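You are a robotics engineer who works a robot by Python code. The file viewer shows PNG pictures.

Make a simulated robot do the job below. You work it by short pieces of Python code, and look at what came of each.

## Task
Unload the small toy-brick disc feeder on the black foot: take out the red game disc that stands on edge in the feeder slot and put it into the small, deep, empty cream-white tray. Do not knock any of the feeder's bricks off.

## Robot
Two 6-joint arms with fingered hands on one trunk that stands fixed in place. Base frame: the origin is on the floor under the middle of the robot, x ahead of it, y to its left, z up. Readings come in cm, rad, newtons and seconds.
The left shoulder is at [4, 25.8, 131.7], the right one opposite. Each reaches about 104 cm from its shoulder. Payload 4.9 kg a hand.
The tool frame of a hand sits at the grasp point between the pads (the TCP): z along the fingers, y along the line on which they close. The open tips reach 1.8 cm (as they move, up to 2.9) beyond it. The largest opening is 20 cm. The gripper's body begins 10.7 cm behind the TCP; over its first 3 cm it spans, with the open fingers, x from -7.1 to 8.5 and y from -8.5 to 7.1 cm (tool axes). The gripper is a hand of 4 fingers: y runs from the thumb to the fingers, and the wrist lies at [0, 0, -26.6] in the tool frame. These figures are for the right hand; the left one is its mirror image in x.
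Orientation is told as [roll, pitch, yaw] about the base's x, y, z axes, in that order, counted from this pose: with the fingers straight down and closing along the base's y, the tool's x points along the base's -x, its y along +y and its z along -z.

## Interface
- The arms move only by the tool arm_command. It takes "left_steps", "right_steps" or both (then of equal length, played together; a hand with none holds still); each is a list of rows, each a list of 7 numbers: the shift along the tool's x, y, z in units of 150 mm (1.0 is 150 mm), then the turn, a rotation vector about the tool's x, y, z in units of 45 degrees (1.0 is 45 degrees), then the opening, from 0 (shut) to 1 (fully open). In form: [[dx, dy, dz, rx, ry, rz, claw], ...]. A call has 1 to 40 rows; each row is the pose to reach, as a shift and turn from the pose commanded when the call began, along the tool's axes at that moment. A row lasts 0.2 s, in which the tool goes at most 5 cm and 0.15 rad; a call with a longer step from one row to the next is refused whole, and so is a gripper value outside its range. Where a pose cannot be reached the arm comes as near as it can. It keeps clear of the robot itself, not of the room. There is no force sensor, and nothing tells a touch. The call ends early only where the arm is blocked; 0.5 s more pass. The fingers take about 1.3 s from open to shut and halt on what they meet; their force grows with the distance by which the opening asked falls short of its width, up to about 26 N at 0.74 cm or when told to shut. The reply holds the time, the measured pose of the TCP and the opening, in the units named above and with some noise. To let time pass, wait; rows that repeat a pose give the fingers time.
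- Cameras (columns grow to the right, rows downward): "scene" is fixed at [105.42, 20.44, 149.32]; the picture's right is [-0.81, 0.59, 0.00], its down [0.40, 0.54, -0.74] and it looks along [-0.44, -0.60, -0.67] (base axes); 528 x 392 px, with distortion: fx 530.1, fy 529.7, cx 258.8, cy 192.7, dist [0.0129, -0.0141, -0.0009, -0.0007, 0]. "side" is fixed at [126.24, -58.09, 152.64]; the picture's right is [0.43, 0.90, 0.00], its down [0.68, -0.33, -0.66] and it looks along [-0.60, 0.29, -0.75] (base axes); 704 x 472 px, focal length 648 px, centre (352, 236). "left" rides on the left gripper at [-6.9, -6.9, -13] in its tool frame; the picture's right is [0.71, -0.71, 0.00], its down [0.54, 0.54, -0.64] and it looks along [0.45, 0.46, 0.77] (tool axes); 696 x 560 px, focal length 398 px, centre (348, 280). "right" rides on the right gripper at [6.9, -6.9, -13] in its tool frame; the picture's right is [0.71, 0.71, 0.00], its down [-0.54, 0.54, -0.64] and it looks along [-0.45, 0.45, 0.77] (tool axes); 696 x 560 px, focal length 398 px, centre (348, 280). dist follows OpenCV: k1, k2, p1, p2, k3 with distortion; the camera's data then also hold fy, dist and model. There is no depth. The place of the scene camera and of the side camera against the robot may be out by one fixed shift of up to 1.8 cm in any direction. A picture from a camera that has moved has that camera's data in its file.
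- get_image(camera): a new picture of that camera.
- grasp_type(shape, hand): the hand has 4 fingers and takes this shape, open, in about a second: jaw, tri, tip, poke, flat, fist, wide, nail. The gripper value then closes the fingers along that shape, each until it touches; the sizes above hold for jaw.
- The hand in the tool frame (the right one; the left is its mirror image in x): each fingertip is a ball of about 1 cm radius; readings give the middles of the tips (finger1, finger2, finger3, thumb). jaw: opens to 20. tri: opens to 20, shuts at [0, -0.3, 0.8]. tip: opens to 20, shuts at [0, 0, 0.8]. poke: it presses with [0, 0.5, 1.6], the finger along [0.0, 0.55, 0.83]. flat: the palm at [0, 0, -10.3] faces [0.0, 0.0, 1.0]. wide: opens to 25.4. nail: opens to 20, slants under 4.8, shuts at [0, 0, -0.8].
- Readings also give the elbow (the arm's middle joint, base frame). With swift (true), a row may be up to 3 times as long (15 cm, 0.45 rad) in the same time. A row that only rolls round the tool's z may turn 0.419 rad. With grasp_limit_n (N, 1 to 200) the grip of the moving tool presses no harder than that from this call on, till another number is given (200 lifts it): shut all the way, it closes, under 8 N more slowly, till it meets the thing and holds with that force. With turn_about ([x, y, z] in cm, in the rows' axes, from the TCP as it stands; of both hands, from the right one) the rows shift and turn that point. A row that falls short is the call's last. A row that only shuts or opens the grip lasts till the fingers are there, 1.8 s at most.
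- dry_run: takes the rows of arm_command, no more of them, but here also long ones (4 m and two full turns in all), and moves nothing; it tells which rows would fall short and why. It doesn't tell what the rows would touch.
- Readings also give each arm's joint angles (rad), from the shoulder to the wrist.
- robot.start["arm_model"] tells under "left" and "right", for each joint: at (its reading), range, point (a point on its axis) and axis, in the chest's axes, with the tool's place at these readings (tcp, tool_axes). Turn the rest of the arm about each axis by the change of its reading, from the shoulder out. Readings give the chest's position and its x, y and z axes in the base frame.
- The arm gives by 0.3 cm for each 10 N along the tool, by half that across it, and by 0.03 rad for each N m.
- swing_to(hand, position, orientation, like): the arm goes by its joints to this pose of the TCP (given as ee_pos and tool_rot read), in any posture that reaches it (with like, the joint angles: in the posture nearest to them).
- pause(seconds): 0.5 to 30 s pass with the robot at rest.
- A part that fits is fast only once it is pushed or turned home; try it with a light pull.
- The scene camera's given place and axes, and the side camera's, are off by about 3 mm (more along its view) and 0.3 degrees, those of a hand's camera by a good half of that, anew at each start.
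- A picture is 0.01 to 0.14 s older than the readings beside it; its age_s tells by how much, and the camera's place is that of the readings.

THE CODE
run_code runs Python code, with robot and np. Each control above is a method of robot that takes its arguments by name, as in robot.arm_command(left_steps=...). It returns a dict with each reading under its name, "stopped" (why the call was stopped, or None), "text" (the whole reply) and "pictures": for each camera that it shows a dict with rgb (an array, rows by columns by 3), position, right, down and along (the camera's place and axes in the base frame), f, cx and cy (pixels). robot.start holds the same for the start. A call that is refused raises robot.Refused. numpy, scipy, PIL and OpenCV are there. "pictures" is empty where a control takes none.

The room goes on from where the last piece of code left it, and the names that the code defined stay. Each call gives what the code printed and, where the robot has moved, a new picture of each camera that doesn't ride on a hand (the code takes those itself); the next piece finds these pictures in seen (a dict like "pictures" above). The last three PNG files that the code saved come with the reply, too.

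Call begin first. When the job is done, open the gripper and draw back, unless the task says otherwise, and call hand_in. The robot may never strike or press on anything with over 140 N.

Request:
begin()

```text
The code runs in /workdir/runs/start0.
time: 0.0
left_ee_pos: [72.16, 4.75, 101.04]
left_tool_rot: [0.0, 0.0, -0.4]
left_width: 20.0
left_shape: jaw
left_fingertips: [[-10.99, -0.01, 0.81], [-0.04, 10.99, 0.77], [10.97, -0.08, 0.79], [-0.03, -11.01, 0.85]]
left_joint angles: [0.997, -0.342, 0.0, 0.951, 0.85, -2.583, 2.435]
left_elbow: [35.41, 13.25, 115.37]
right_ee_pos: [49.74, -56.57, 98.4]
right_tool_rot: [0.002, 0.0, -0.396]
right_width: 20.01
right_shape: jaw
right_fingertips: [[10.91, 0.01, 0.84], [-0.04, 10.88, 0.82], [-10.92, -0.04, 0.82], [-0.01, -10.98, 0.83]]
right_joint angles: [-0.517, 2.068, 0.0, 1.709, 2.313, -1.164, -0.71]
right_elbow: [15.44, -58.7, 145.8]
chest position: [-0.11, 0.07, 131.67]
chest axes: [[1.0, 0.0, 0.0], [0.0, 1.0, 0.0], [0.0, 0.0, 1.0]]
at 0 s; pictures: scene, side
```

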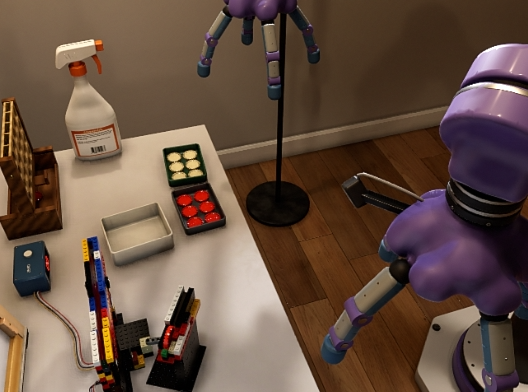

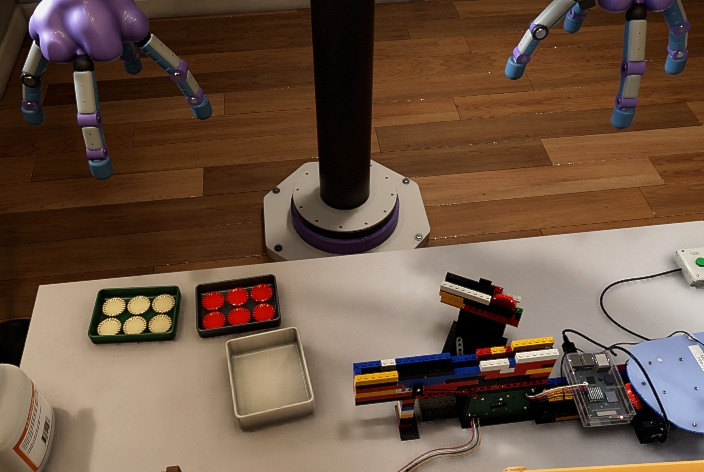

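```python
import numpy as np, cv2
from PIL import Image
print(robot.start.keys())
print(robot.start['text'])
print(robot.start['arm_model'])
P=robot.start['pictures']
for k,v in P.items():
    print(k,{a:b for a,b in v.items() if a!='rgb'})
def crop(img,box,s,name):
    im=Image.fromarray(img).crop(box); im=im.resize((im.width*s,im.height*s),Image.BICUBIC); im.save(name)
crop(P['scene']['rgb'],(120,270,230,392),7,'a.png')
crop(P['side']['rgb'],(420,255,560,375),7,'b.png')
r=robot.get_image(camera='left'); print(r['text'])
L=r['pictures']['left']
r=robot.get_image(camera='right')
R_=r['pictures']['right']
Image.fromarray(np.hstack([L['rgb'],R_['rgb']])).save('c.png')
```

```text
dict_keys(['stopped', 'text', 'time', 'left_ee_pos', 'left_tool_rot', 'left_width', 'left_shape', 'left_fingertips', 'left_joint angles', 'left_elbow', 'right_ee_pos', 'right_tool_rot', 'right_width', 'right_shape', 'right_fingertips', 'right_joint angles', 'right_elbow', 'chest position', 'chest axes', 'pictures', 'arm_model'])
time: 0.0
left_ee_pos: [72.16, 4.75, 101.04]
left_tool_rot: [0.0, 0.0, -0.4]
left_width: 20.0
left_shape: jaw
left_fingertips: [[-10.99, -0.01, 0.81], [-0.04, 10.99, 0.77], [10.97, -0.08, 0.79], [-0.03, -11.01, 0.85]]
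left_joint angles: [0.997, -0.342, 0.0, 0.951, 0.85, -2.583, 2.435]
left_elbow: [35.41, 13.25, 115.37]
right_ee_pos: [49.74, -56.57, 98.4]
right_tool_rot: [0.002, 0.0, -0.396]
right_width: 20.01
right_shape: jaw
right_fingertips: [[10.91, 0.01, 0.84], [-0.04, 10.88, 0.82], [-10.92, -0.04, 0.82], [-0.01, -10.98, 0.83]]
right_joint angles: [-0.517, 2.068, 0.0, 1.709, 2.313, -1.164, -0.71]
right_elbow: [15.44, -58.7, 145.8]
chest position: [-0.11, 0.07, 131.67]
chest axes: [[1.0, 0.0, 0.0], [0.0, 1.0, 0.0], [0.0, 0.0, 1.0]]
{'left': {'at': [0.99623, -0.34139, 0.0, 0.95103, 0.85067, -2.58274, 2.43491], 'range': [[-1.15192, 2.96706], [-0.40143, 2.56563], [0.0, 0.0], [0.03491, 2.51327], [-2.86234, 2.86234], [-2.86234, 2.86234], [-3.00197, 3.00197]], 'point': [[4.0, 18.16, 0.0], [4.0, 25.81, 0.0], [12.86, 22.06, -5.73], [35.3, 13.32, -16.36], [47.85, 9.95, -14.41], [72.25, 4.69, -3.98], [72.25, 4.69, -9.48]], 'axis': [[0.0, -1.0, 0.0], [0.5435, 0.0, 0.8394], [0.0, 0.0, 0.0], [-0.281, -0.9423, 0.1819], [-0.9019, 0.1944, -0.3858], [-0.8252, -0.2635, 0.4996], [-0.0004, -0.0007, 1.0]], 'slides': [False, False, False, False, False, False, False], 'tcp': [72.26, 4.71, -30.55], 'tool_axes': [[-0.9219, 0.3875, -0.0001], [0.3875, 0.9219, 0.0008], [0.0004, 0.0007, -1.0]]}, 'right': {'at': [-0.51627, 2.06856, 0.0, 1.70938, 2.31204, -1.16413, -0.71122], 'range': [[-1.15192, 2.96706], [-0.40143, 2.56563], [0.0, 0.0], [0.03491, 2.51327], [-2.86234, 2.86234], [-2.86234, 2.86234], [-3.00197, 3.00197]], 'point': [[4.0, -18.17, 0.0], [4.0, -25.81, 0.0], [6.64, -35.65, 4.65], [15.65, -58.6, 13.88], [27.36, -59.91, 8.04], [49.78, -56.62, -6.74], [49.78, -56.61, -12.24]], 'axis': [[0.0, -1.0, 0.0], [-0.8696, 0.0, 0.4937], [0.0, 0.0, 0.0], [0.4338, 0.4775, 0.7641], [0.8287, 0.1214, -0.5463], [0.3868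, -0.7743, -0.5009], [0.0003, 0.0011, -1.0]], 'slides': [False, False, False, False, False, False, False], 'tcp': [49.78, -56.59, -33.31], 'tool_axes': [[-0.9223, 0.3865, 0.0001], [0.3865, 0.9223, 0.0011], [0.0003, 0.0011, -1.0]]}}
scene {'position': array([105.42,  20.44, 149.32]), 'right': array([-0.8071,  0.5904,  0.    ]), 'down': array([ 0.398 ,  0.544 , -0.7387]), 'along': array([-0.4361, -0.5962, -0.6741]), 'f': 530.1, 'cx': 258.8, 'cy': 192.7, 'fy': 529.7, 'dist': array([ 0.0129, -0.0141, -0.0009, -0.0007,  0.    ]), 'model': 'radial', 'age_s': 0.023}
right {'position': array([ 40.77, -60.31, 111.48]), 'right': array([-3.779e-01,  9.259e-01,  9.000e-04]), 'down': array([0.7074, 0.2882, 0.6454]), 'along': array([ 0.5973,  0.2445, -0.7638]), 'f': 397.5, 'cx': 348.0, 'cy': 280.0, 'age_s': 0.025}
left {'position': array([ 75.89,  -4.32, 114.06]), 'right': array([-9.262e-01, -3.771e-01, -7.000e-04]), 'down': array([-0.289 ,  0.7087,  0.6436]), 'along': array([-0.2422,  0.5963, -0.7653]), 'f': 397.5, 'cx': 348.0, 'cy': 280.0, 'age_s': 0.03}
side {'position': array([126.24, -58.09, 152.64]), 'right': array([0.4342, 0.9008, 0.    ]), 'down': array([ 0.6762, -0.3259, -0.6607]), 'along': array([-0.5952,  0.2868, -0.7507]), 'f': 648.4, 'cx': 352.0, 'cy': 236.0, 'age_s': 0.026}
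taken
at 0 s; pictures: a.png, b.png, c.png
```

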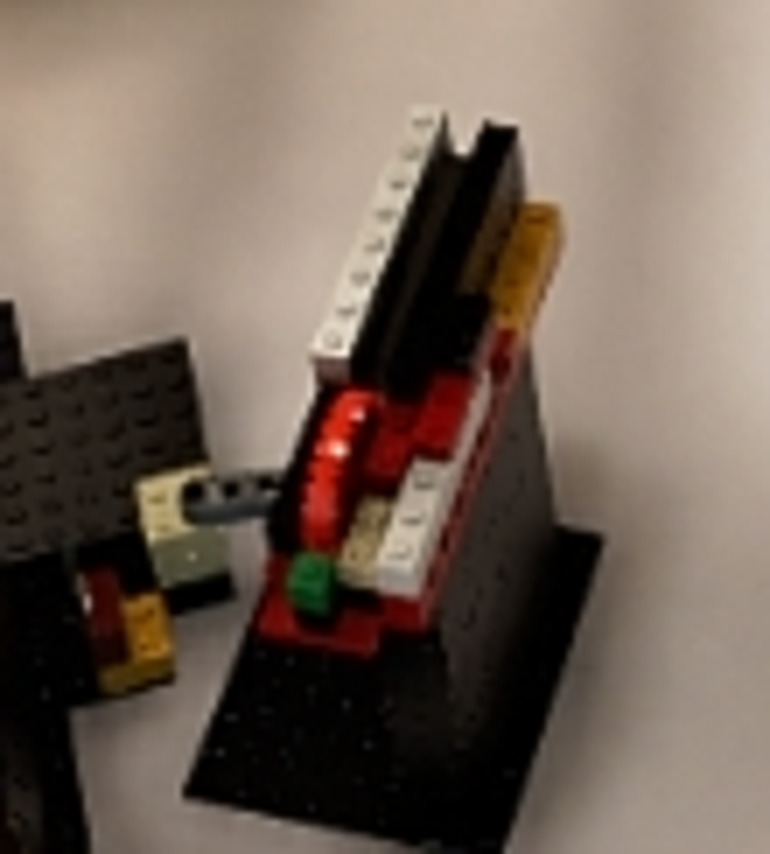

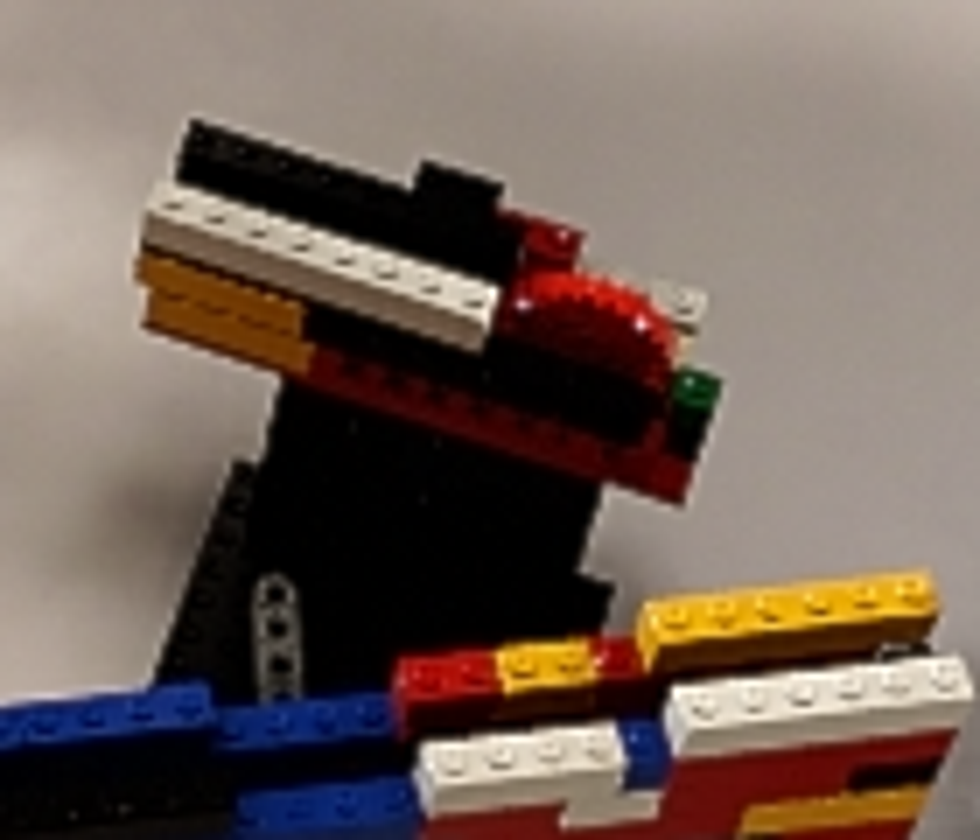

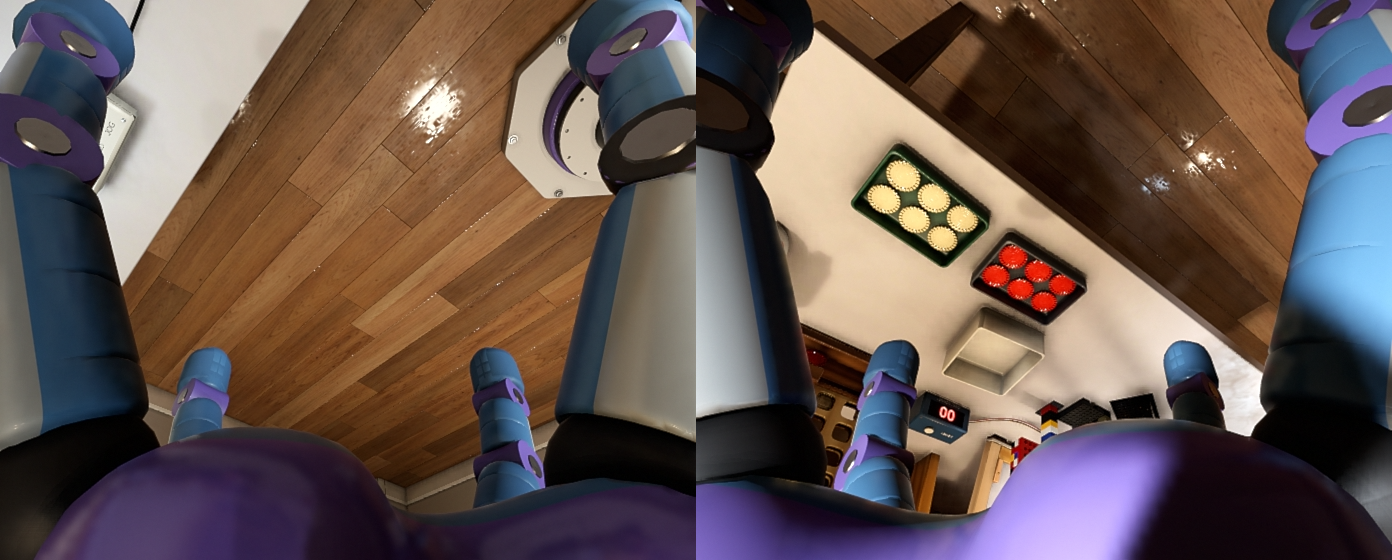

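```python
from scipy.spatial.transform import Rotation as Rot
def ray(c,u,v):
    if 'dist' in c:
        K=np.array([[c['f'],0,c['cx']],[0,c['fy'],c['cy']],[0,0,1]])
        x,y=cv2.undistortPoints(np.array([[[u,v]]],float),K,np.array(c['dist'],float))[0,0]
    else: x,y=(u-c['cx'])/c['f'],(v-c['cy'])/c['f']
    d=np.array(c['along'])+x*np.array(c['right'])+y*np.array(c['down'])
    return np.array(c['position'],float),d/np.linalg.norm(d)
def tri(obs):
    A=np.zeros((3,3));b=np.zeros(3);rs=[]
    for c,u,v in obs:
        o,d=ray(c,u,v);M=np.eye(3)-np.outer(d,d);A+=M;b+=M@o;rs.append((o,M))
    p=np.linalg.solve(A,b)
    return p,[round(float(np.linalg.norm(M@(p-o))),2) for o,M in rs]
def proj(c,p):
    q=np.array(p)-c['position'];z=q@c['along'];x=q@c['right']/z;y=q@c['down']/z
    if 'dist' in c:
        k1,k2,p1,p2,k3=c['dist'];r2=x*x+y*y;g=1+k1*r2+k2*r2*r2
        x,y=x*g+2*p1*x*y+p2*(r2+2*x*x),y*g+p1*(r2+2*y*y)+2*p2*x*y
        return np.array([c['cx']+c['f']*x,c['cy']+c['fy']*y])
    return np.array([c['cx']+c['f']*x,c['cy']+c['f']*y])
def onz(c,u,v,z):
    o,d=ray(c,u,v);return o+d*(z-o[2])/d[2]
np.set_printoptions(precision=2,suppress=True)
S,D=P['scene'],P['side']
def sd(a,b): return tri([(S,120+a[0]/7,270+a[1]/7),(D,420+b[0]/7,255+b[1]/7)])
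print('green',sd((312,570),(697,383)))
print('white stud low',sd((333,340),(474,297)))
print('white stud hi',sd((424,121),(174,204)))
print('disc top',sd((335,440),(600,283)))
print('table corner',tri([(S,204.5,124.5),(D,39,285),(R_,817-696,27)]))
print('tray',tri([(S,157,203),(D,226,341)]),tri([(S,173,233),(D,296,326)]),tri([(S,114,254),(D,314,399)]),tri([(S,101,220),(D,237,417)]))
crop(S['rgb'],(90,190,190,280),8,'a.png')
crop(D['rgb'],(215,315,335,440),7,'b.png')
```

```text
green (array([ 92.86, -18.4 ,  84.72]), [0.02, 0.02])
white stud low (array([ 90.32, -21.79,  86.23]), [0.03, 0.03])
white stud hi (array([ 86.11, -25.52,  86.13]), [0.02, 0.02])
disc top (array([ 91.31, -19.68,  86.42]), [0.18, 0.18])
table corner (array([ 52.27, -75.09,  73.67]), [0.38, 0.27, 0.29])
tray (array([ 76.52, -52.86,  77.32]), [0.29, 0.29]) (array([ 78.31, -43.49,  77.58]), [0.07, 0.07]) (array([ 89.21, -45.56,  77.16]), [0.07, 0.07]) (array([ 87.4 , -55.14,  77.07]), [0.2, 0.2])
at 0 s; pictures: a.png, b.png
```

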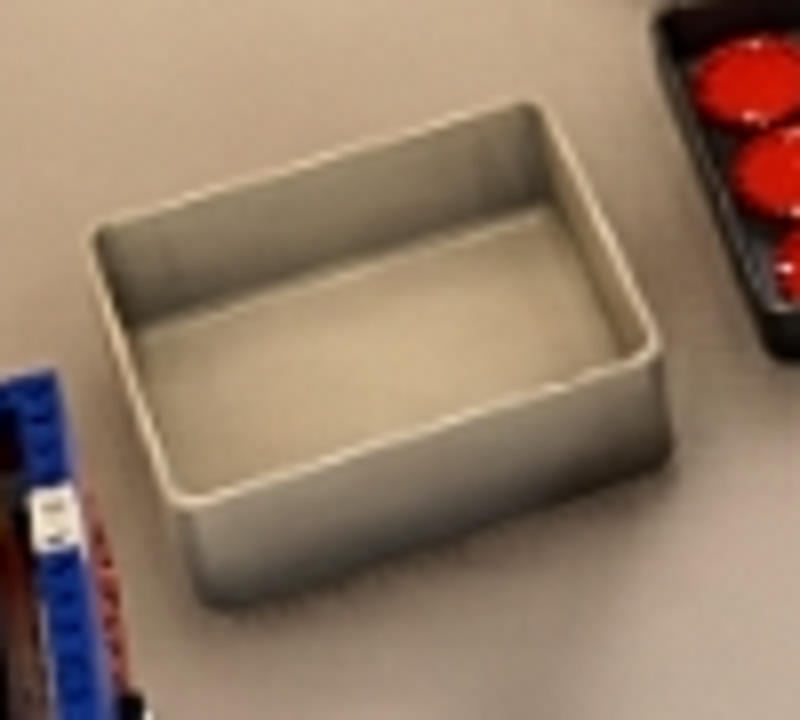

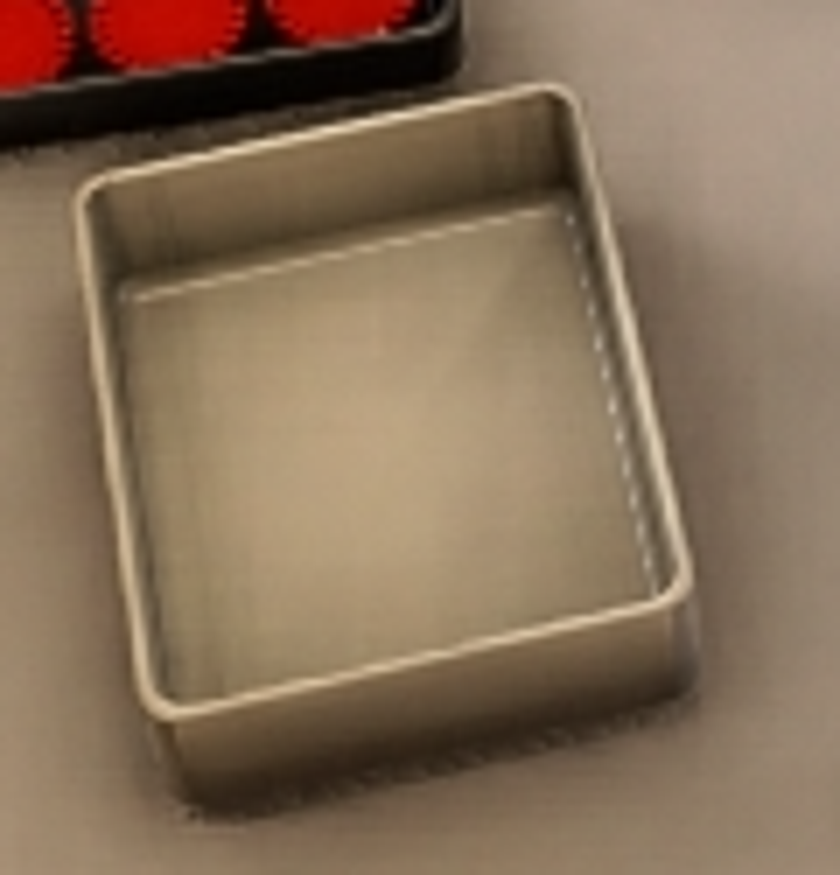

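```python
AM=robot.start['arm_model']['right']
CH=np.array([0,0,131.7])
def fk(q,M=AM):
    p=np.array(M['tcp'],float);R=np.array(M['tool_axes'],float).T
    pts=[np.array(x,float) for x in M['point']]
    for i in range(6,-1,-1):
        ax=np.array(M['axis'][i],float)
        if np.linalg.norm(ax)<.5: continue
        r=Rot.from_rotvec(ax/np.linalg.norm(ax)*(q[i]-M['at'][i])).as_matrix()
        o=np.array(M['point'][i]);p=o+r@(p-o);R=r@R
        for j in range(i+1,7): pts[j]=o+r@(pts[j]-o)
    return p+CH,R,[x+CH for x in pts]
for e in [0.035,.1,.2,.3,.4,.6,1.0]:
    q=list(AM['at']);q[3]=e
    p,R,pts=fk(q);print(e,np.linalg.norm(pts[5]-pts[1]),np.linalg.norm(p-pts[5]))
R0=np.diag([-1.,1,-1])
def rpy2R(r): return Rot.from_euler('xyz',r).as_matrix()@R0
def R2rpy(R): return Rot.from_matrix(R@R0.T).as_euler('xyz')
print(rpy2R([0.002,0,-.396]).T)
r=robot.grasp_type(shape='tip',hand='right');print(r['text'])
Image.fromarray(robot.get_image(camera='right')['pictures']['right']['rgb']).save('c.png')
```

```text
0.035 77.21339102096377 26.570016936389035
0.1 77.3416809164038 26.570016936389045
0.2 77.37968762426439 26.57001693638902
0.3 77.2244811056906 26.570016936389035
0.4 76.87645048042657 26.570016936389028
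0.6 75.6058886140311 26.570016936389038
1.0 70.82130613537696 26.570016936389038
[[-0.92  0.39 -0.  ]
 [ 0.39  0.92  0.  ]
 [ 0.    0.   -1.  ]]
time: 0.9
left_ee_pos: [72.16, 4.76, 101.03]
left_tool_rot: [0.0, 0.0, -0.4]
left_width: 20.0
left_shape: jaw
left_fingertips: [[-10.99, -0.01, 0.81], [-0.04, 10.99, 0.77], [10.97, -0.08, 0.79], [-0.03, -11.01, 0.85]]
left_joint angles: [0.997, -0.342, 0.0, 0.951, 0.85, -2.583, 2.435]
left_elbow: [35.41, 13.25, 115.37]
right_ee_pos: [49.74, -56.57, 98.4]
right_tool_rot: [0.002, 0.0, -0.396]
right_width: 20.01
right_shape: tip
right_fingertips: [[14.16, 0.0, -0.89], [-0.04, 10.88, 0.82], [-14.2, 0.03, -0.92], [-0.01, -10.98, 0.83]]
right_joint angles: [-0.517, 2.068, 0.0, 1.709, 2.313, -1.164, -0.71]
right_elbow: [15.44, -58.7, 145.8]
chest position: [-0.11, 0.07, 131.67]
chest axes: [[1.0, 0.0, 0.0], [0.0, 1.0, 0.0], [0.0, 0.0, 1.0]]
at 1 s; pictures: scene, side, c.png
```

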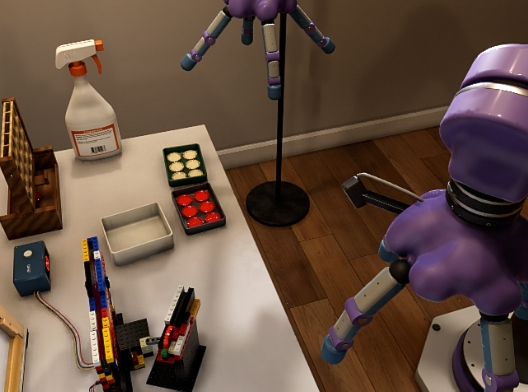

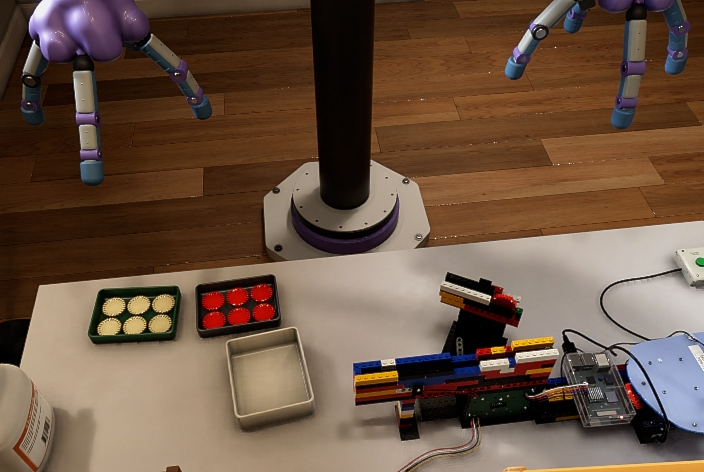

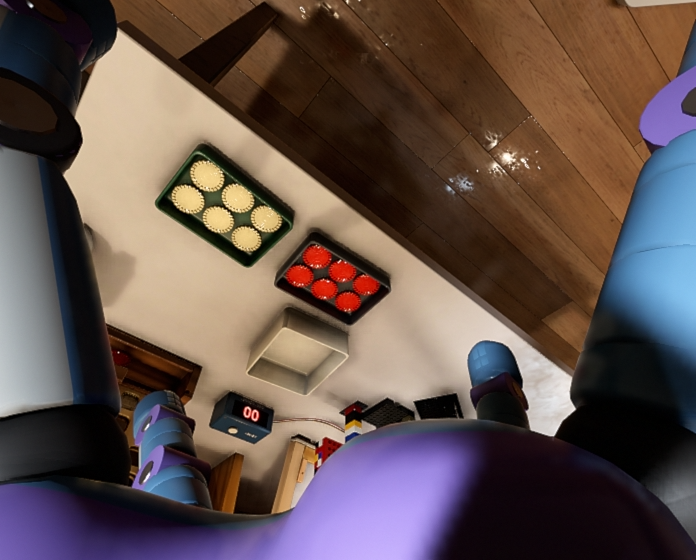

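```python
import time,datetime
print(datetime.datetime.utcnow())
def grip(w,**k):
    return robot.arm_command(right_steps=[[0,0,0,0,0,0,w]],**k)
ims=[]
for sh in ['tip','nail','tri','jaw','wide','poke']:
    r=robot.grasp_type(shape=sh,hand='right');print(sh,r['right_width'],r['right_fingertips'])
    for w in ([.5,.2,.1,.04,0] if sh!='poke' else [0.5,0]):
        r=grip(w);print('  ',w,r['right_width'],r['right_fingertips'])
        if w==.1 or (sh=='poke' and w==0):
            ims.append(robot.get_image(camera='side')['pictures']['side']['rgb'][0:230,0:260])
im=np.vstack([np.hstack(ims[:3]),np.hstack(ims[3:])])
Image.fromarray(im).resize((im.shape[1]*2,im.shape[0]*2),Image.BICUBIC).save('a.png')
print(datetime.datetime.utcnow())
```

```text
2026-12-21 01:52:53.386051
tip 19.94 [[14.6, -0.04, -1.34], [-0.04, 10.88, 0.82], [-14.63, 0.03, -1.27], [-0.01, -10.98, 0.83]]
   0.5 10.11 [[14.6, -0.04, -1.34], [-0.05, 5.85, 0.8], [-14.63, 0.03, -1.27], [0.01, -5.99, 0.73]]
   0.2 3.91 [[14.32, -0.05, -1.07], [-0.02, 2.92, 0.81], [-14.3, -0.03, -1.02], [-0.01, -2.98, 0.79]]
   0.1 2.27 [[14.27, 0.05, -0.99], [0.0, 0.73, 0.0], [-14.22, 0.03, -1.03], [-0.03, -1.14, 0.15]]
   0.04 0.95 [[14.65, -0.04, -1.24], [-0.02, 1.12, 0.61], [-14.61, 0.05, -1.24], [-0.07, -1.17, 0.77]]
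   0 0.01 [[14.26, -0.03, -1.03], [-0.03, 0.81, 0.77], [-14.15, -0.03, -1.03], [-0.05, -0.63, 0.86]]
nail 18.91 [[14.63, -0.03, -1.25], [-0.03, 10.27, 1.04], [-14.64, -0.03, -1.27], [0.02, -10.34, 1.1]]
   0.5 9.96 [[14.63, -0.03, -1.25], [0.04, 5.86, 0.81], [-14.64, -0.03, -1.27], [0.0, -5.87, 0.82]]
   0.2 3.89 [[14.63, -0.03, -1.25], [-0.01, 2.88, -0.84], [-14.64, -0.03, -1.27], [-0.02, -2.97, -0.77]]
   0.1 1.97 [[14.53, 0.04, -1.28], [0.04, 1.81, -0.93], [-14.43, -0.03, -1.2], [0.01, -1.88, -0.8]]
   0.04 0.61 [[14.11, 0.01, -0.89], [0.01, 0.92, -1.12], [-14.1, -0.04, -0.94], [0.06, -1.09, -0.98]]
   0 0.0 [[13.89, -0.04, -0.7], [0.0, 0.67, -0.86], [-13.91, 0.03, -0.69], [0.02, -0.57, -0.92]]
tri 19.64 [[11.0, -0.03, 0.73], [0.05, 10.13, 1.22], [-11.0, 0.04, 0.79], [-0.07, -10.34, 1.0]]
   0.5 9.84 [[5.86, -0.01, 0.8], [0.03, 5.91, 0.84], [-5.91, 0.0, 0.84], [0.04, -6.02, 0.84]]
   0.2 3.99 [[2.79, -0.03, 0.84], [-0.01, 2.81, 0.8], [-2.86, -0.04, 0.8], [0.05, -2.89, 0.85]]
   0.1 1.9 [[1.46, 0.04, 0.42], [0.02, 1.34, 0.5], [-1.33, 0.03, 0.5], [-0.01, -1.66, 0.58]]
   0.04 0.66 [[1.42, 0.03, 0.93], [0.07, 1.38, 0.81], [-1.42, -0.05, 0.86], [-0.02, -1.37, 0.83]]
   0 0.0 [[1.01, 0.05, 0.9], [-0.03, 0.9, 0.99], [-1.05, 0.06, 0.8], [0.01, -0.89, 0.9]]
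jaw 18.9 [[10.68, -0.03, 0.98], [-0.09, 10.58, 1.01], [-10.6, -0.06, 1.0], [0.01, -10.43, 1.03]]
   0.5 10.04 [[5.94, 0.0, 0.78], [-0.02, 5.88, 0.81], [-5.88, 0.02, 0.8], [0.07, -6.02, 0.76]]
   0.2 4.05 [[2.81, -0.01, 0.8], [-0.01, 2.76, 0.68], [-2.82, 0.0, 0.67], [0.01, -2.92, 0.79]]
   0.1 2.33 [[1.63, -0.04, 0.58], [0.02, 1.79, 0.51], [-1.58, 0.01, 0.6], [0.01, -1.62, 0.56]]
   0.04 0.81 [[1.32, 0.0, 0.78], [0.0, 1.4, 0.8], [-1.29, 0.0, 0.81], [0.04, -1.45, 0.86]]
   0 0.0 [[0.95, 0.1, 0.89], [0.01, 1.03, 0.93], [-0.99, 0.13, 0.85], [-0.09, -0.89, 0.88]]
wide 21.25 [[13.43, -0.03, -0.56], [-0.04, 13.26, -0.62], [-13.27, 0.04, -0.41], [-0.03, -12.92, -0.49]]
   0.5 12.6 [[7.26, -0.06, 0.77], [-0.04, 7.21, 0.78], [-7.22, -0.02, 0.77], [0.07, -7.23, 0.76]]
   0.2 5.01 [[3.51, 0.0, 0.82], [0.02, 3.51, 0.79], [-3.51, 0.01, 0.79], [-0.06, -3.39, 0.82]]
   0.1 2.55 [[2.01, -0.05, 0.66], [-0.06, 2.07, 0.7], [-1.93, 0.07, 0.71], [0.02, -2.23, 0.79]]
   0.04 1.14 [[1.29, -0.02, 0.63], [0.07, 1.19, 0.53], [-1.21, -0.03, 0.64], [-0.06, -1.14, 0.64]]
   0 0.01 [[0.95, -0.02, 0.97], [-0.01, 1.0, 0.96], [-1.04, 0.01, 1.01], [-0.01, -1.08, 1.05]]
poke 0.01 [[3.21, 0.0, -3.37], [0.08, 3.27, -3.58], [-3.19, -0.02, -3.74], [0.04, 0.31, 0.69]]
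   0.5 0.01 [[3.45, 0.0, -3.91], [-0.03, 3.41, -3.91], [-3.38, 0.06, -3.77], [-0.01, -0.02, 0.74]]
   0 0.01 [[3.45, 0.0, -3.91], [-0.03, 3.41, -3.91], [-3.38, 0.06, -3.77], [-0.01, -0.02, 0.74]]
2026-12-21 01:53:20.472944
at 50 s; pictures: scene, side, a.png
```

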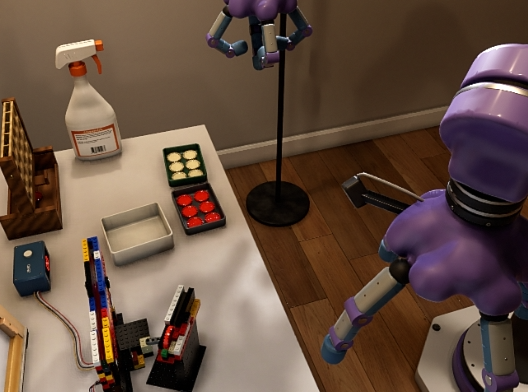

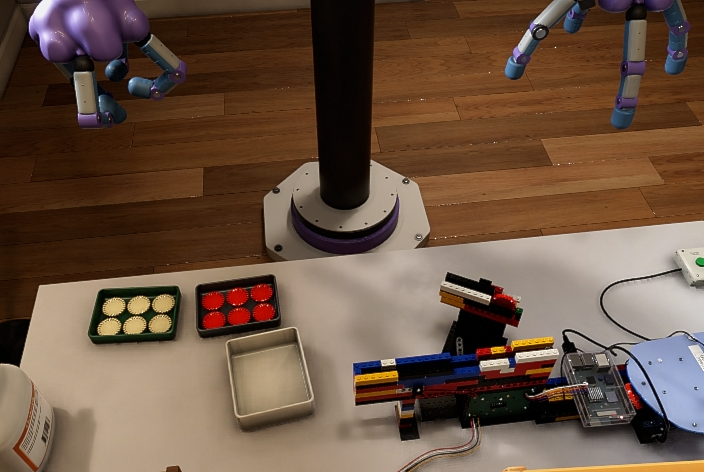

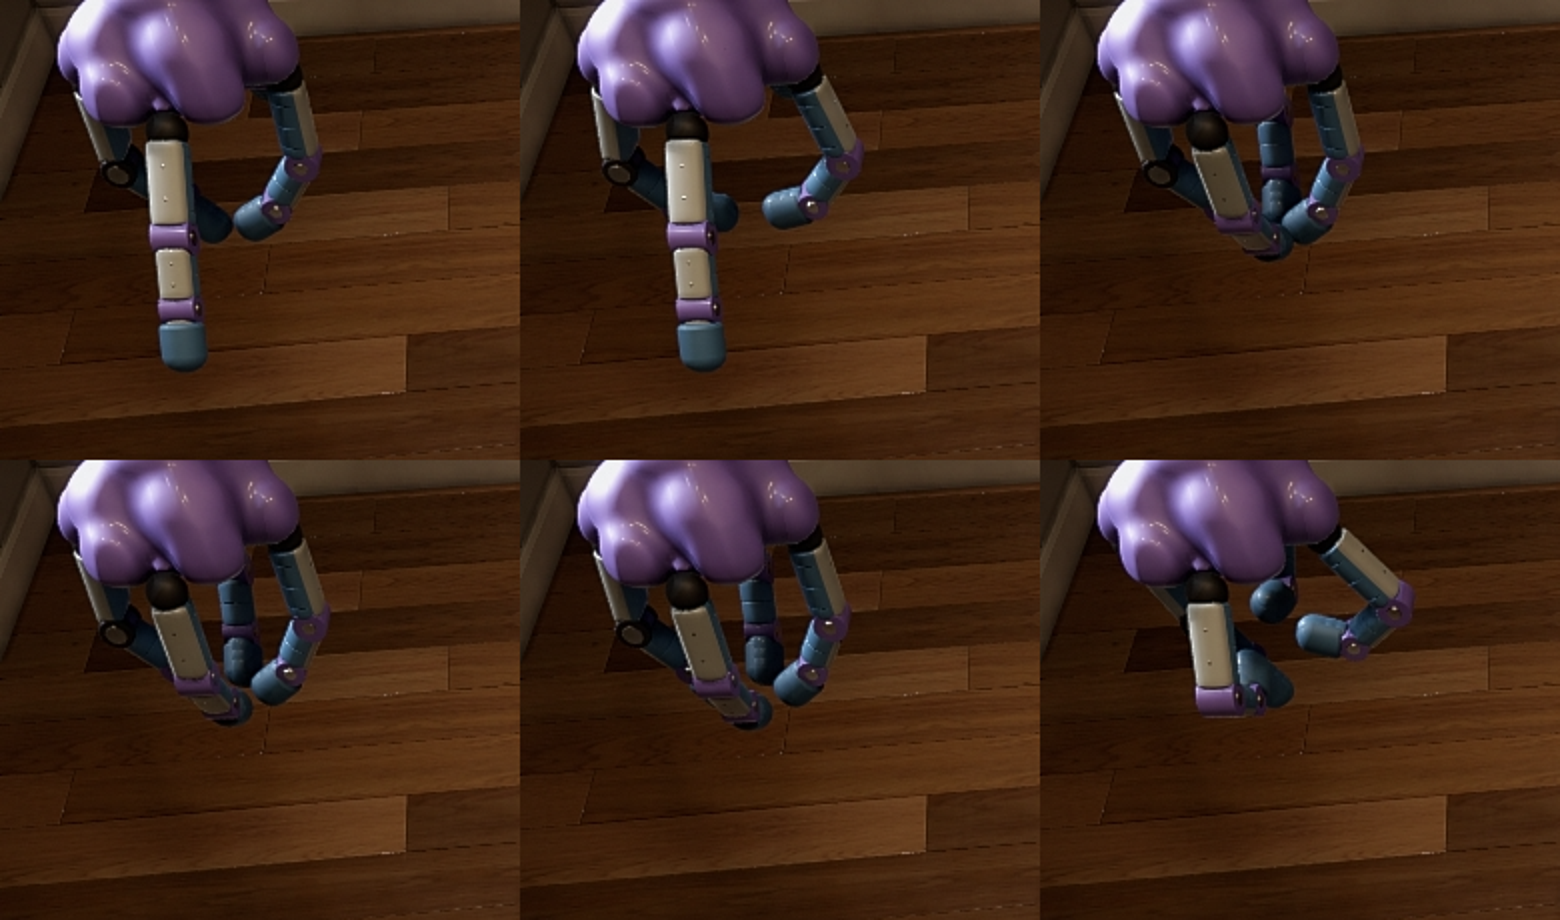

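```python
from scipy.optimize import least_squares
state={}
def rd():
    r=robot.pause(seconds=0.5);state['r']=r;return r
def pose(r,h='right'): return np.array(r[h+'_ee_pos']),rpy2R(r[h+'_tool_rot'])
def ik(p,R,q0,M=AM):
    idx=[0,1,3,4,5,6]
    lo=np.array([M['range'][i][0] for i in idx]);hi=np.array([M['range'][i][1] for i in idx])
    def f(x):
        q=np.zeros(7);q[idx]=x;pp,RR,_=fk(q,M)
        return np.r_[pp-p,20*Rot.from_matrix(RR@R.T).as_rotvec()]
    s=least_squares(f,np.clip(np.array(q0)[idx],lo+1e-3,hi-1e-3),bounds=(lo,hi))
    q=np.zeros(7);q[idx]=s.x
    return q,np.linalg.norm(s.fun)
print('blue end top',tri([(S,88,239),(D,358,366)]))
print('yellow end',tri([(S,84,242),(D,358,378)]))
print('spray top',onz(S,97,42,100), onz(S,97,155,73.7))
print('game',onz(S,8,238,73.7),onz(S,62,226,73.7),onz(S,52,160,73.7))
print('foot',[onz(S,120+a/7,270+b/7,74) for a,b in [(185,795),(602,537),(500,860)]],[onz(D,420+a/7,255+b/7,74) for a,b in [(235,462),(612,582)]])
print('table edge',onz(S,320,390,73.7),onz(D,704,221,73.7))
crop(S['rgb'],(60,225,230,392),5,'a.png')
crop(D['rgb'],(340,255,660,455),4,'b.png')
```

```text
blue end top (array([ 93.27, -41.2 ,  87.91]), [0.38, 0.38])
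yellow end (array([ 94.03, -41.68,  87.09]), [0.22, 0.22])
spray top [ 73.22 -78.29 100.  ] [ 78.85 -78.65  73.7 ]
game [103.23 -64.5   73.7 ] [ 93.65 -61.49  73.7 ] [ 87.8  -82.92  73.7 ]
foot [array([ 95.64, -21.65,  74.  ]), array([ 85.07, -21.66,  74.  ]), array([ 90.92, -16.37,  74.  ])] [array([ 85.05, -21.91,  74.  ]), array([ 90.86, -16.56,  74.  ])]
table edge [75.06 -5.49 73.7 ] [85.97 26.   73.7 ]
at 50 s; pictures: a.png, b.png
```

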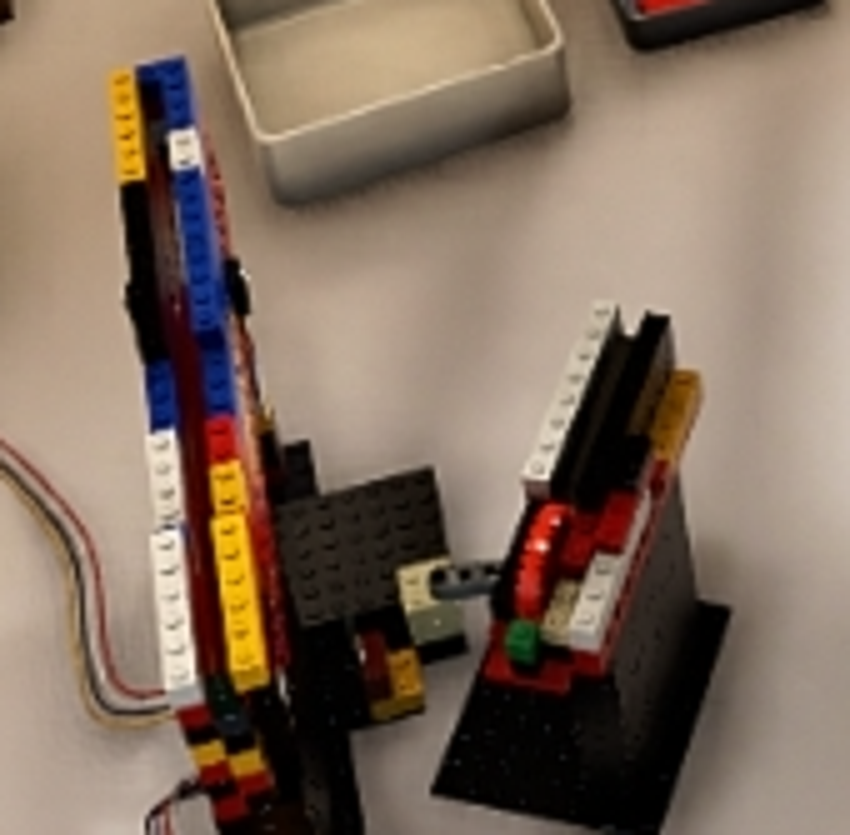

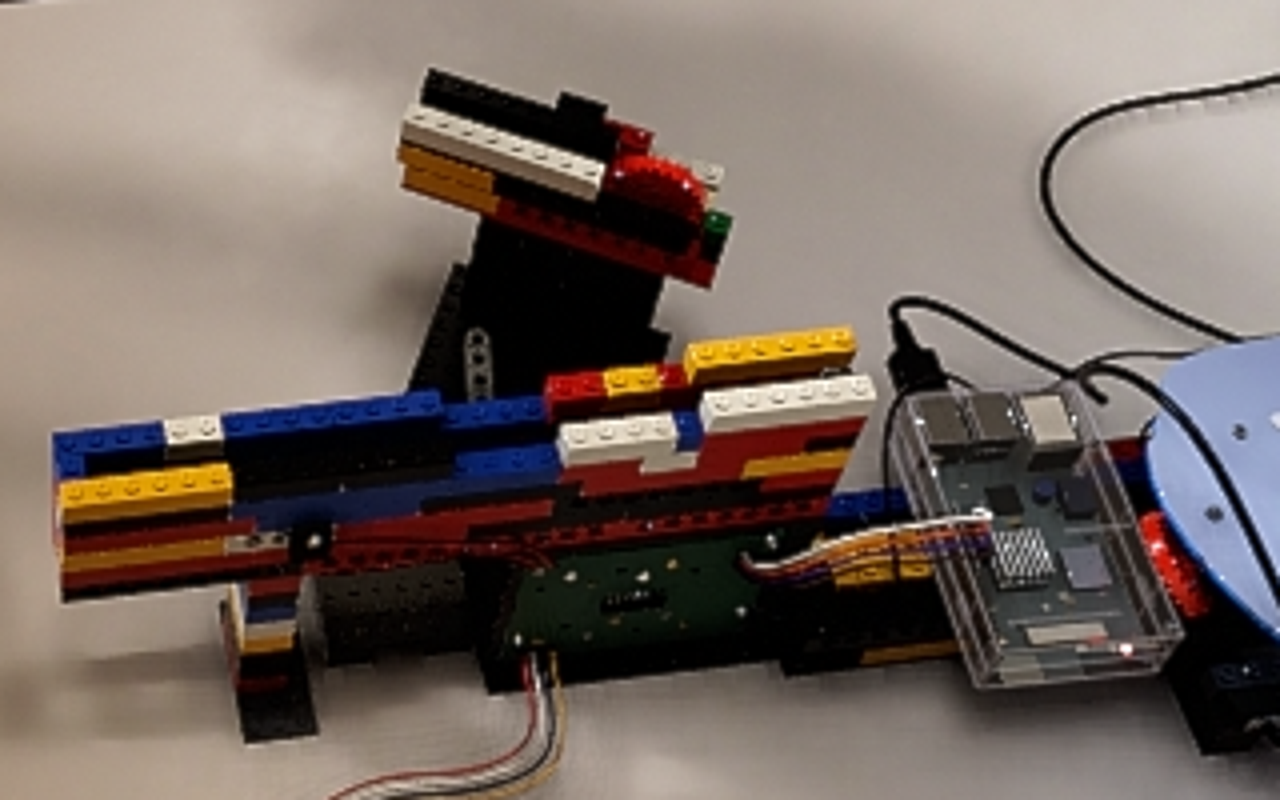

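```python
W={'right':1.0,'left':1.0}
def rows_to(p0,R0_,p,R,w,step=3.0,rstep=.1,nmin=1):
    dp=R0_.T@(np.array(p,float)-p0);rv=Rot.from_matrix(R0_.T@R).as_rotvec()
    n=max(nmin,int(np.ceil(np.linalg.norm(dp)/step)),int(np.ceil(np.linalg.norm(rv)/rstep)))
    return [[*(dp*k/n/15),*(rv*k/n/(np.pi/4)),w] for k in range(1,n+1)]
def go(p,R=None,h='right',w=None,step=3.0,rstep=.1,dry=False,check=True,**k):
    r=state['r'];p0,Rc=pose(r,h)
    if R is None:R=Rc
    if w is not None and not dry:W[h]=w
    rows=rows_to(p0,Rc,p,R,W[h],step,rstep)
    assert len(rows)<=40,len(rows)
    if dry:
        t=robot.dry_run(**{h+'_steps':rows})['text'];print(t);return t
    r=robot.arm_command(**{h+'_steps':rows},**k);state['r']=r
    pp,RR=pose(r,h)
    print(h,pp,'err',pp-p,'rot',np.round(Rot.from_matrix(RR@R.T).magnitude(),3),'w',r[h+'_width'],'q',r[h+'_joint angles'],r['stopped'])
    return r
def mkR(z,y):
    z=np.array(z,float);z/=np.linalg.norm(z);y=np.array(y,float);y=y-z*(y@z);y/=np.linalg.norm(y)
    return np.column_stack([np.cross(y,z),y,z])
robot.grasp_type(shape='jaw',hand='right');rd()
go([58,28,106],h='left',dry=True)
Rv=mkR([0.35,0,-1],[0,1,0])
go([78,-26,102],Rv,dry=True)
print(ik(np.array([78,-26,102]),Rv,state['r']['right_joint angles']))
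```

```text
left hand would fall short: row 2, 3, 4, 5, 6, 7, 8, 9, 10 (row 2: joint 5 at its end (1 is at the shoulder); short by 1.4 cm and 0.0 rad; no clear posture reaches the last pose from here; it does with the tool turned by [0.192, -0.489, 0.0] rad about the base axes)
left fingertips at the last pose, as now bent (base frame): [[68.2, 23.7, 105.3], [62.3, 38.1, 105.3], [47.9, 32.2, 105.3], [53.8, 17.8, 105.3]]
right hand would fall short: row 5, 6, 7, 8, 9, 10, 11, 12, 13, 14 (row 5: joint 2 at its end (1 is at the shoulder); short by 0.5 cm and 0.0 rad; another posture of the arm reaches the last pose)
right fingertips at the last pose, as now bent (base frame): [[67.9, -26.0, 97.6], [78.3, -15.1, 101.2], [88.7, -26.0, 104.8], [78.3, -37.0, 101.2]]
(array([-0.75,  2.57,  0.  ,  1.76,  1.  ,  0.31, -0.1 ]), np.float64(15.319970460308708))
at 51 s; pictures: scene, side
```

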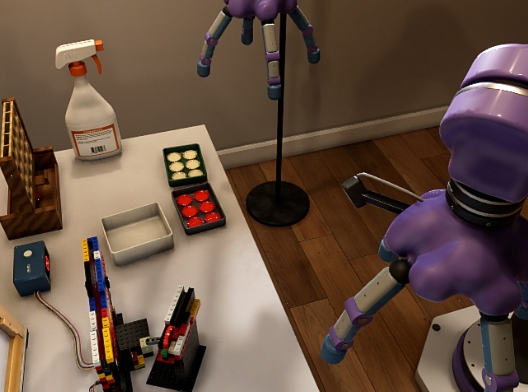

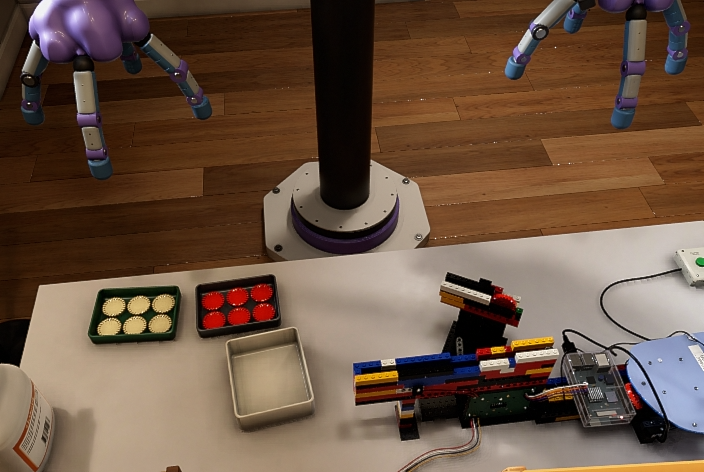

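```python
rng=np.random.default_rng(0)
def allik(p,R,M=AM,n=30,tol=.05):
    sols=[]
    rg=np.array(M['range'])
    for i in range(n):
        q,e=ik(np.array(p,float),R,rng.uniform(rg[:,0],rg[:,1]),M)
        if e<tol and not any(np.abs(q-s).max()<.05 for s in sols):sols.append(q)
    return sols
def show(p,R,M=AM,n=25):
    for q in allik(p,R,M,n): print('   ',q,'elbow',fk(q,M)[2][3])
a=np.array([.749,.663,0]);n_=np.array([-.663,.749,0]);up=np.array([0,0,1.])
t0=time.time()
print('view');show([78,-26,102],Rv)
for t in [50]:
  for yaw in [25]:
    aa=np.array([np.cos(np.radians(yaw)),np.sin(np.radians(yaw)),0]);z=aa*np.sin(np.radians(t))-up*np.cos(np.radians(t))
    for roll in [45,135,225,315]:
        R=mkR(z,np.cross(up,aa))@Rot.from_euler('z',roll,degrees=True).as_matrix()
        print(t,yaw,roll);show(np.array([91.3,-19.7,87])-.8*z,R)
print(time.time()-t0)
```

```text
view
    [0.83 0.   0.   1.3  2.34 2.24 0.77] elbow [ 33.7  -25.95 108.87]
    [ 0.83  0.    0.    1.3   0.81 -2.24 -0.77] elbow [ 33.7  -25.96 108.87]
50 25 45
    [ 0.78  0.04  0.    0.8   0.77 -0.96 -1.18] elbow [ 32.5  -27.34 107.43]
50 25 135
    [ 0.78  0.04  0.    0.8   0.77 -0.96  0.39] elbow [ 32.5  -27.35 107.43]
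50 25 225
    [ 0.78  0.04  0.    0.8   0.77 -0.96  1.96] elbow [ 32.49 -27.35 107.42]
50 25 315
    [ 0.78  0.04  0.    0.8   0.77 -0.96 -2.76] elbow [ 32.49 -27.34 107.42]
4.341678142547607
at 51 s; pictures: none, as the robot has not moved
```

```python
print('lamp',onz(S,277,203,2))
qs=np.array(state['r']['right_joint angles'])
Rv0=mkR([0.5,0,-1],[0,1,0])
for p in [[55,-40,108],[60,-38,108]]:
  sols=allik(p,Rv0)
  for q in sols:
    print(p,q)
    if q[5]<0:
      for s in np.linspace(0,1,7):
        pp,RR,pts=fk(qs+(q-qs)*s);print('    ',pp,RR[:,2],pts[3])
```

```text
lamp [   7.83 -100.53    2.  ]
[55, -40, 108] [-0.26  2.18  0.    2.18 -1.8   0.77  2.23]
[55, -40, 108] [ 0.26  0.96  0.    2.18  1.69 -2.14 -0.34]
     [ 49.76 -56.58  98.35] [-0.  0. -1.] [ 15.65 -58.61 145.56]
     [ 47.17 -55.17  98.05] [-0.01  0.04 -1.  ] [ 11.37 -61.32 141.08]
     [ 46.25 -52.88  97.93] [ 0.02  0.06 -1.  ] [  8.38 -62.83 135.46]
     [ 46.94 -50.    98.44] [ 0.07  0.06 -1.  ] [  6.98 -63.07 129.17]
     [ 48.98 -46.76 100.05] [ 0.17  0.05 -0.98] [  7.28 -62.04 122.76]
     [ 51.89 -43.36 103.16] [ 0.3   0.03 -0.95] [  9.25 -59.78 116.81]
     [ 55. -40. 108.] [ 0.45  0.   -0.89] [ 12.66 -56.37 111.83]
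[55, -40, 108] [-0.26  2.18  0.    2.18  1.74 -0.77 -0.51]
     [ 49.76 -56.58  98.35] [-0.  0. -1.] [ 15.65 -58.61 145.56]
     [ 51.22 -54.4   99.72] [ 0.07 -0.03 -1.  ] [ 15.32 -58.26 146.61]
     [ 52.53 -51.99 101.23] [ 0.15 -0.05 -0.99] [ 14.92 -57.9  147.65]
     [ 53.63 -49.34 102.85] [ 0.23 -0.06 -0.97] [ 14.44 -57.53 148.67]
     [ 54.45 -46.45 104.54] [ 0.3  -0.05 -0.95] [ 13.9  -57.15 149.68]
     [ 54.92 -43.33 106.27] [ 0.38 -0.03 -0.92] [ 13.28 -56.76 150.67]
     [ 55. -40. 108.] [ 0.45  0.   -0.89] [ 12.59 -56.35 151.62]
[60, -38, 108] [0.43 0.59 0.   2.05 2.79 2.5  0.86]
[60, -38, 108] [-0.43  2.55  0.    2.05 -1.38  0.43  2.23]
[60, -38, 108] [-0.43  2.55  0.    2.05  1.99 -0.43 -0.69]
     [ 49.76 -56.58  98.35] [-0.  0. -1.] [ 15.65 -58.61 145.56]
     [ 52.64 -54.24 100.32] [ 0.09 -0.04 -1.  ] [ 16.69 -57.06 148.01]
     [ 55.12 -51.54 102.22] [ 0.18 -0.06 -0.98] [ 17.6  -55.3  150.38]
     [ 57.14 -48.5  103.98] [ 0.26 -0.06 -0.96] [ 18.36 -53.36 152.64]
     [ 58.66 -45.19 105.56] [ 0.33 -0.06 -0.94] [ 18.99 -51.23 154.78]
     [ 59.62 -41.66 106.92] [ 0.4  -0.03 -0.92] [ 19.48 -48.93 156.79]
     [ 60. -38. 108.] [ 0.45  0.   -0.89] [ 19.84 -46.48 158.64]
[60, -38, 108] [ 0.43  0.59  0.    2.05  1.62 -2.5  -0.31]
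     [ 49.76 -56.58  98.35] [-0.  0. -1.] [ 15.65 -58.61 145.56]
     [ 46.72 -56.24  97.68] [-0.01  0.05 -1.  ] [ 10.32 -61.97 139.21]
     [ 45.98 -54.29  96.79] [ 0.01  0.08 -1.  ] [  7.24 -63.13 131.18]
     [ 47.58 -51.13  96.6 ] [ 0.07  0.08 -0.99] [  6.88 -62.03 122.58]
     [ 51.08 -47.15  98.01] [ 0.16  0.07 -0.98] [  9.25 -58.74 114.63]
     [ 55.61 -42.65 101.72] [ 0.29  0.04 -0.95] [ 13.89 -53.46 108.43]
     [ 60. -38. 108.] [ 0.45  0.   -0.89] [ 19.92 -46.5  104.82]
at 51 s; pictures: none, as the robot has not moved
```

```python
def swing(p,R,like,h='right'):
    r=robot.swing_to(hand=h,position=[float(x) for x in p],orientation=[float(x) for x in R2rpy(R)],like=[float(x) for x in like]);state['r']=r
    print(h,r[h+'_ee_pos'],r[h+'_joint angles'],r['stopped']);return r
swing([60,-38,108],Rv0,[0.43,0.59,0,2.05,1.62,-2.5,-0.31])
def camview(c,target,zt_hint=None):
    pass
Rv=mkR([0.8,0,-1],[0,1,0])
for p in [[80,-28,101],[84,-26,100]]:
    go(p,Rv,dry=True)
    cam=np.array(p)+Rv@[6.9,-6.9,-13];print(cam,Rv@[-.45,.45,.77],(np.array([91.3,-19.7,86])-cam)@Rv)
```

```text
right [59.92, -37.94, 108.07] [-0.426, 2.562, 0.0, 2.047, 1.981, -0.433, -0.684] None
right hand would fall short: row 1, 2, 3, 4, 5, 6, 7, 8 (row 1: joint 2 at its end (1 is at the shoulder); short by 2.6 cm and 0.017 rad; another posture of the arm reaches the last pose)
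right fingertips at the last pose, as now bent (base frame): [[72.0, -28.0, 93.5], [80.5, -17.1, 100.4], [89.1, -28.0, 107.2], [80.6, -39.0, 100.3]]
[ 66.49 -34.9  106.84] [ 0.83  0.45 -0.32] [-6.35 15.2  31.77]
right hand would fall short: row 1, 2, 3, 4, 5, 6, 7, 8, 9, 10 (row 1: joint 2 at its end (1 is at the shoulder); short by 2.5 cm and 0.017 rad; another posture of the arm reaches the last pose)
right fingertips at the last pose, as now bent (base frame): [[76.0, -26.0, 92.5], [84.5, -15.1, 99.4], [93.1, -26.0, 106.2], [84.6, -37.0, 99.3]]
[ 70.49 -32.9  105.84] [ 0.83  0.45 -0.32] [-3.85 13.2  28.49]
at 54 s; pictures: scene, side
```

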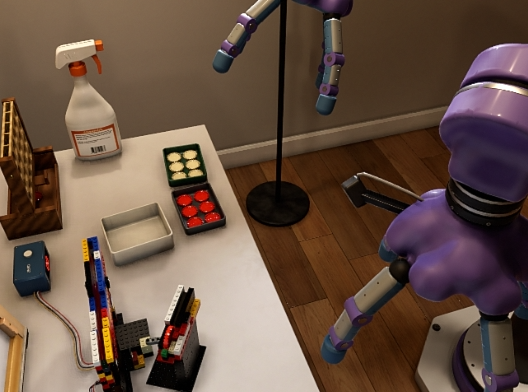

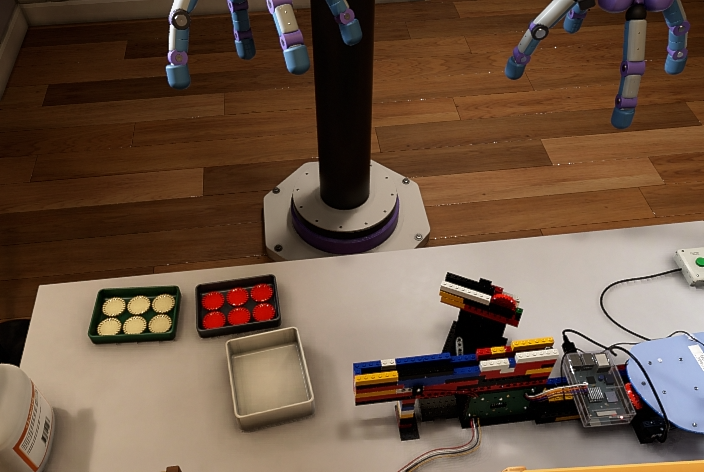

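```python
qs=np.array(state['r']['right_joint angles'])
Rv=mkR([1,0,-.8],[0,1,0])
for p in [[72,-36,104],[76,-32,104]]:
  for q in allik(p,Rv):
    print(p,q)
    if q[5]<0:
      for s in np.linspace(0,1,7):
        pp,RR,pts=fk(qs+(q-qs)*s);print('    ',pp,RR[:,2],pts[3])
```

```text
[72, -36, 104] [ 0.3   0.39  0.    1.92  0.79 -1.56 -0.98]
     [ 60.06 -38.01 108.1 ] [ 0.45 -0.01 -0.89] [ 19.89 -46.25 158.78]
     [ 60.72 -43.53 109.85] [ 0.53  0.03 -0.85] [ 13.71 -55.98 151.68]
     [ 61.6  -47.55 109.52] [ 0.62  0.04 -0.79] [  9.02 -61.8  140.81]
     [ 63.19 -49.27 107.72] [ 0.69  0.03 -0.72] [  7.06 -62.97 128.  ]
     [ 65.69 -48.07 105.42] [ 0.75  0.01 -0.67] [  8.27 -59.32 115.5 ]
     [ 68.86 -43.62 103.8 ] [ 0.77 -0.   -0.63] [ 12.15 -51.33 105.52]
     [ 72. -36. 104.] [ 0.78  0.   -0.62] [ 17.45 -40.05  99.76]
[76, -32, 104] [ 0.41  0.2   0.    1.81  0.65 -1.57 -1.06]
     [ 60.06 -38.01 108.1 ] [ 0.45 -0.01 -0.89] [ 19.89 -46.25 158.78]
     [ 61.69 -44.57 110.82] [ 0.56  0.02 -0.83] [ 13.1  -56.66 150.91]
     [ 63.16 -49.64 110.72] [ 0.66  0.02 -0.75] [  8.36 -62.35 138.7 ]
     [ 65.28 -51.77 108.4 ] [ 0.74  0.   -0.67] [  7.21 -62.46 124.65]
     [ 68.46 -49.8  105.23] [ 0.78 -0.02 -0.62] [  9.89 -56.97 111.75]
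     [ 72.42 -43.11 103.12] [ 0.79 -0.03 -0.61] [ 15.33 -46.71 102.75]
     [ 76. -32. 104.] [ 0.78  0.   -0.62] [ 21.45 -33.26  99.4 ]
[76, -32, 104] [0.41 0.2  0.   1.81 2.86 1.57 1.16]
at 54 s; pictures: none, as the robot has not moved
```

```python
swing([72,-36,104],Rv,[0.3,0.39,0,1.92,0.79,-1.56,-0.98])
views=[]
def snap(cam='right',name=None):
    c=robot.get_image(camera=cam)['pictures'][cam]
    if name: Image.fromarray(c['rgb']).save(name)
    return c
c=snap('right','c.png')
```

```text
Traceback (most recent call last):
  File "code11", line 2, in <module>
    swing([72,-36,104],Rv,[0.3,0.39,0,1.92,0.79,-1.56,-0.98])
    ~~~~~^^^^^^^^^^^^^^^^^^^^^^^^^^^^^^^^^^^^^^^^^^^^^^^^^^^^
  File "code9", line 3, in swing
    r=robot.swing_to(hand=h,position=[float(x) for x in p],orientation=[float(x) for x in R2rpy(R)],like=[float(x) for x in like]);state['r']=r
Refused: it found no way there; nothing moved
at 54 s; pictures: scene, side
```

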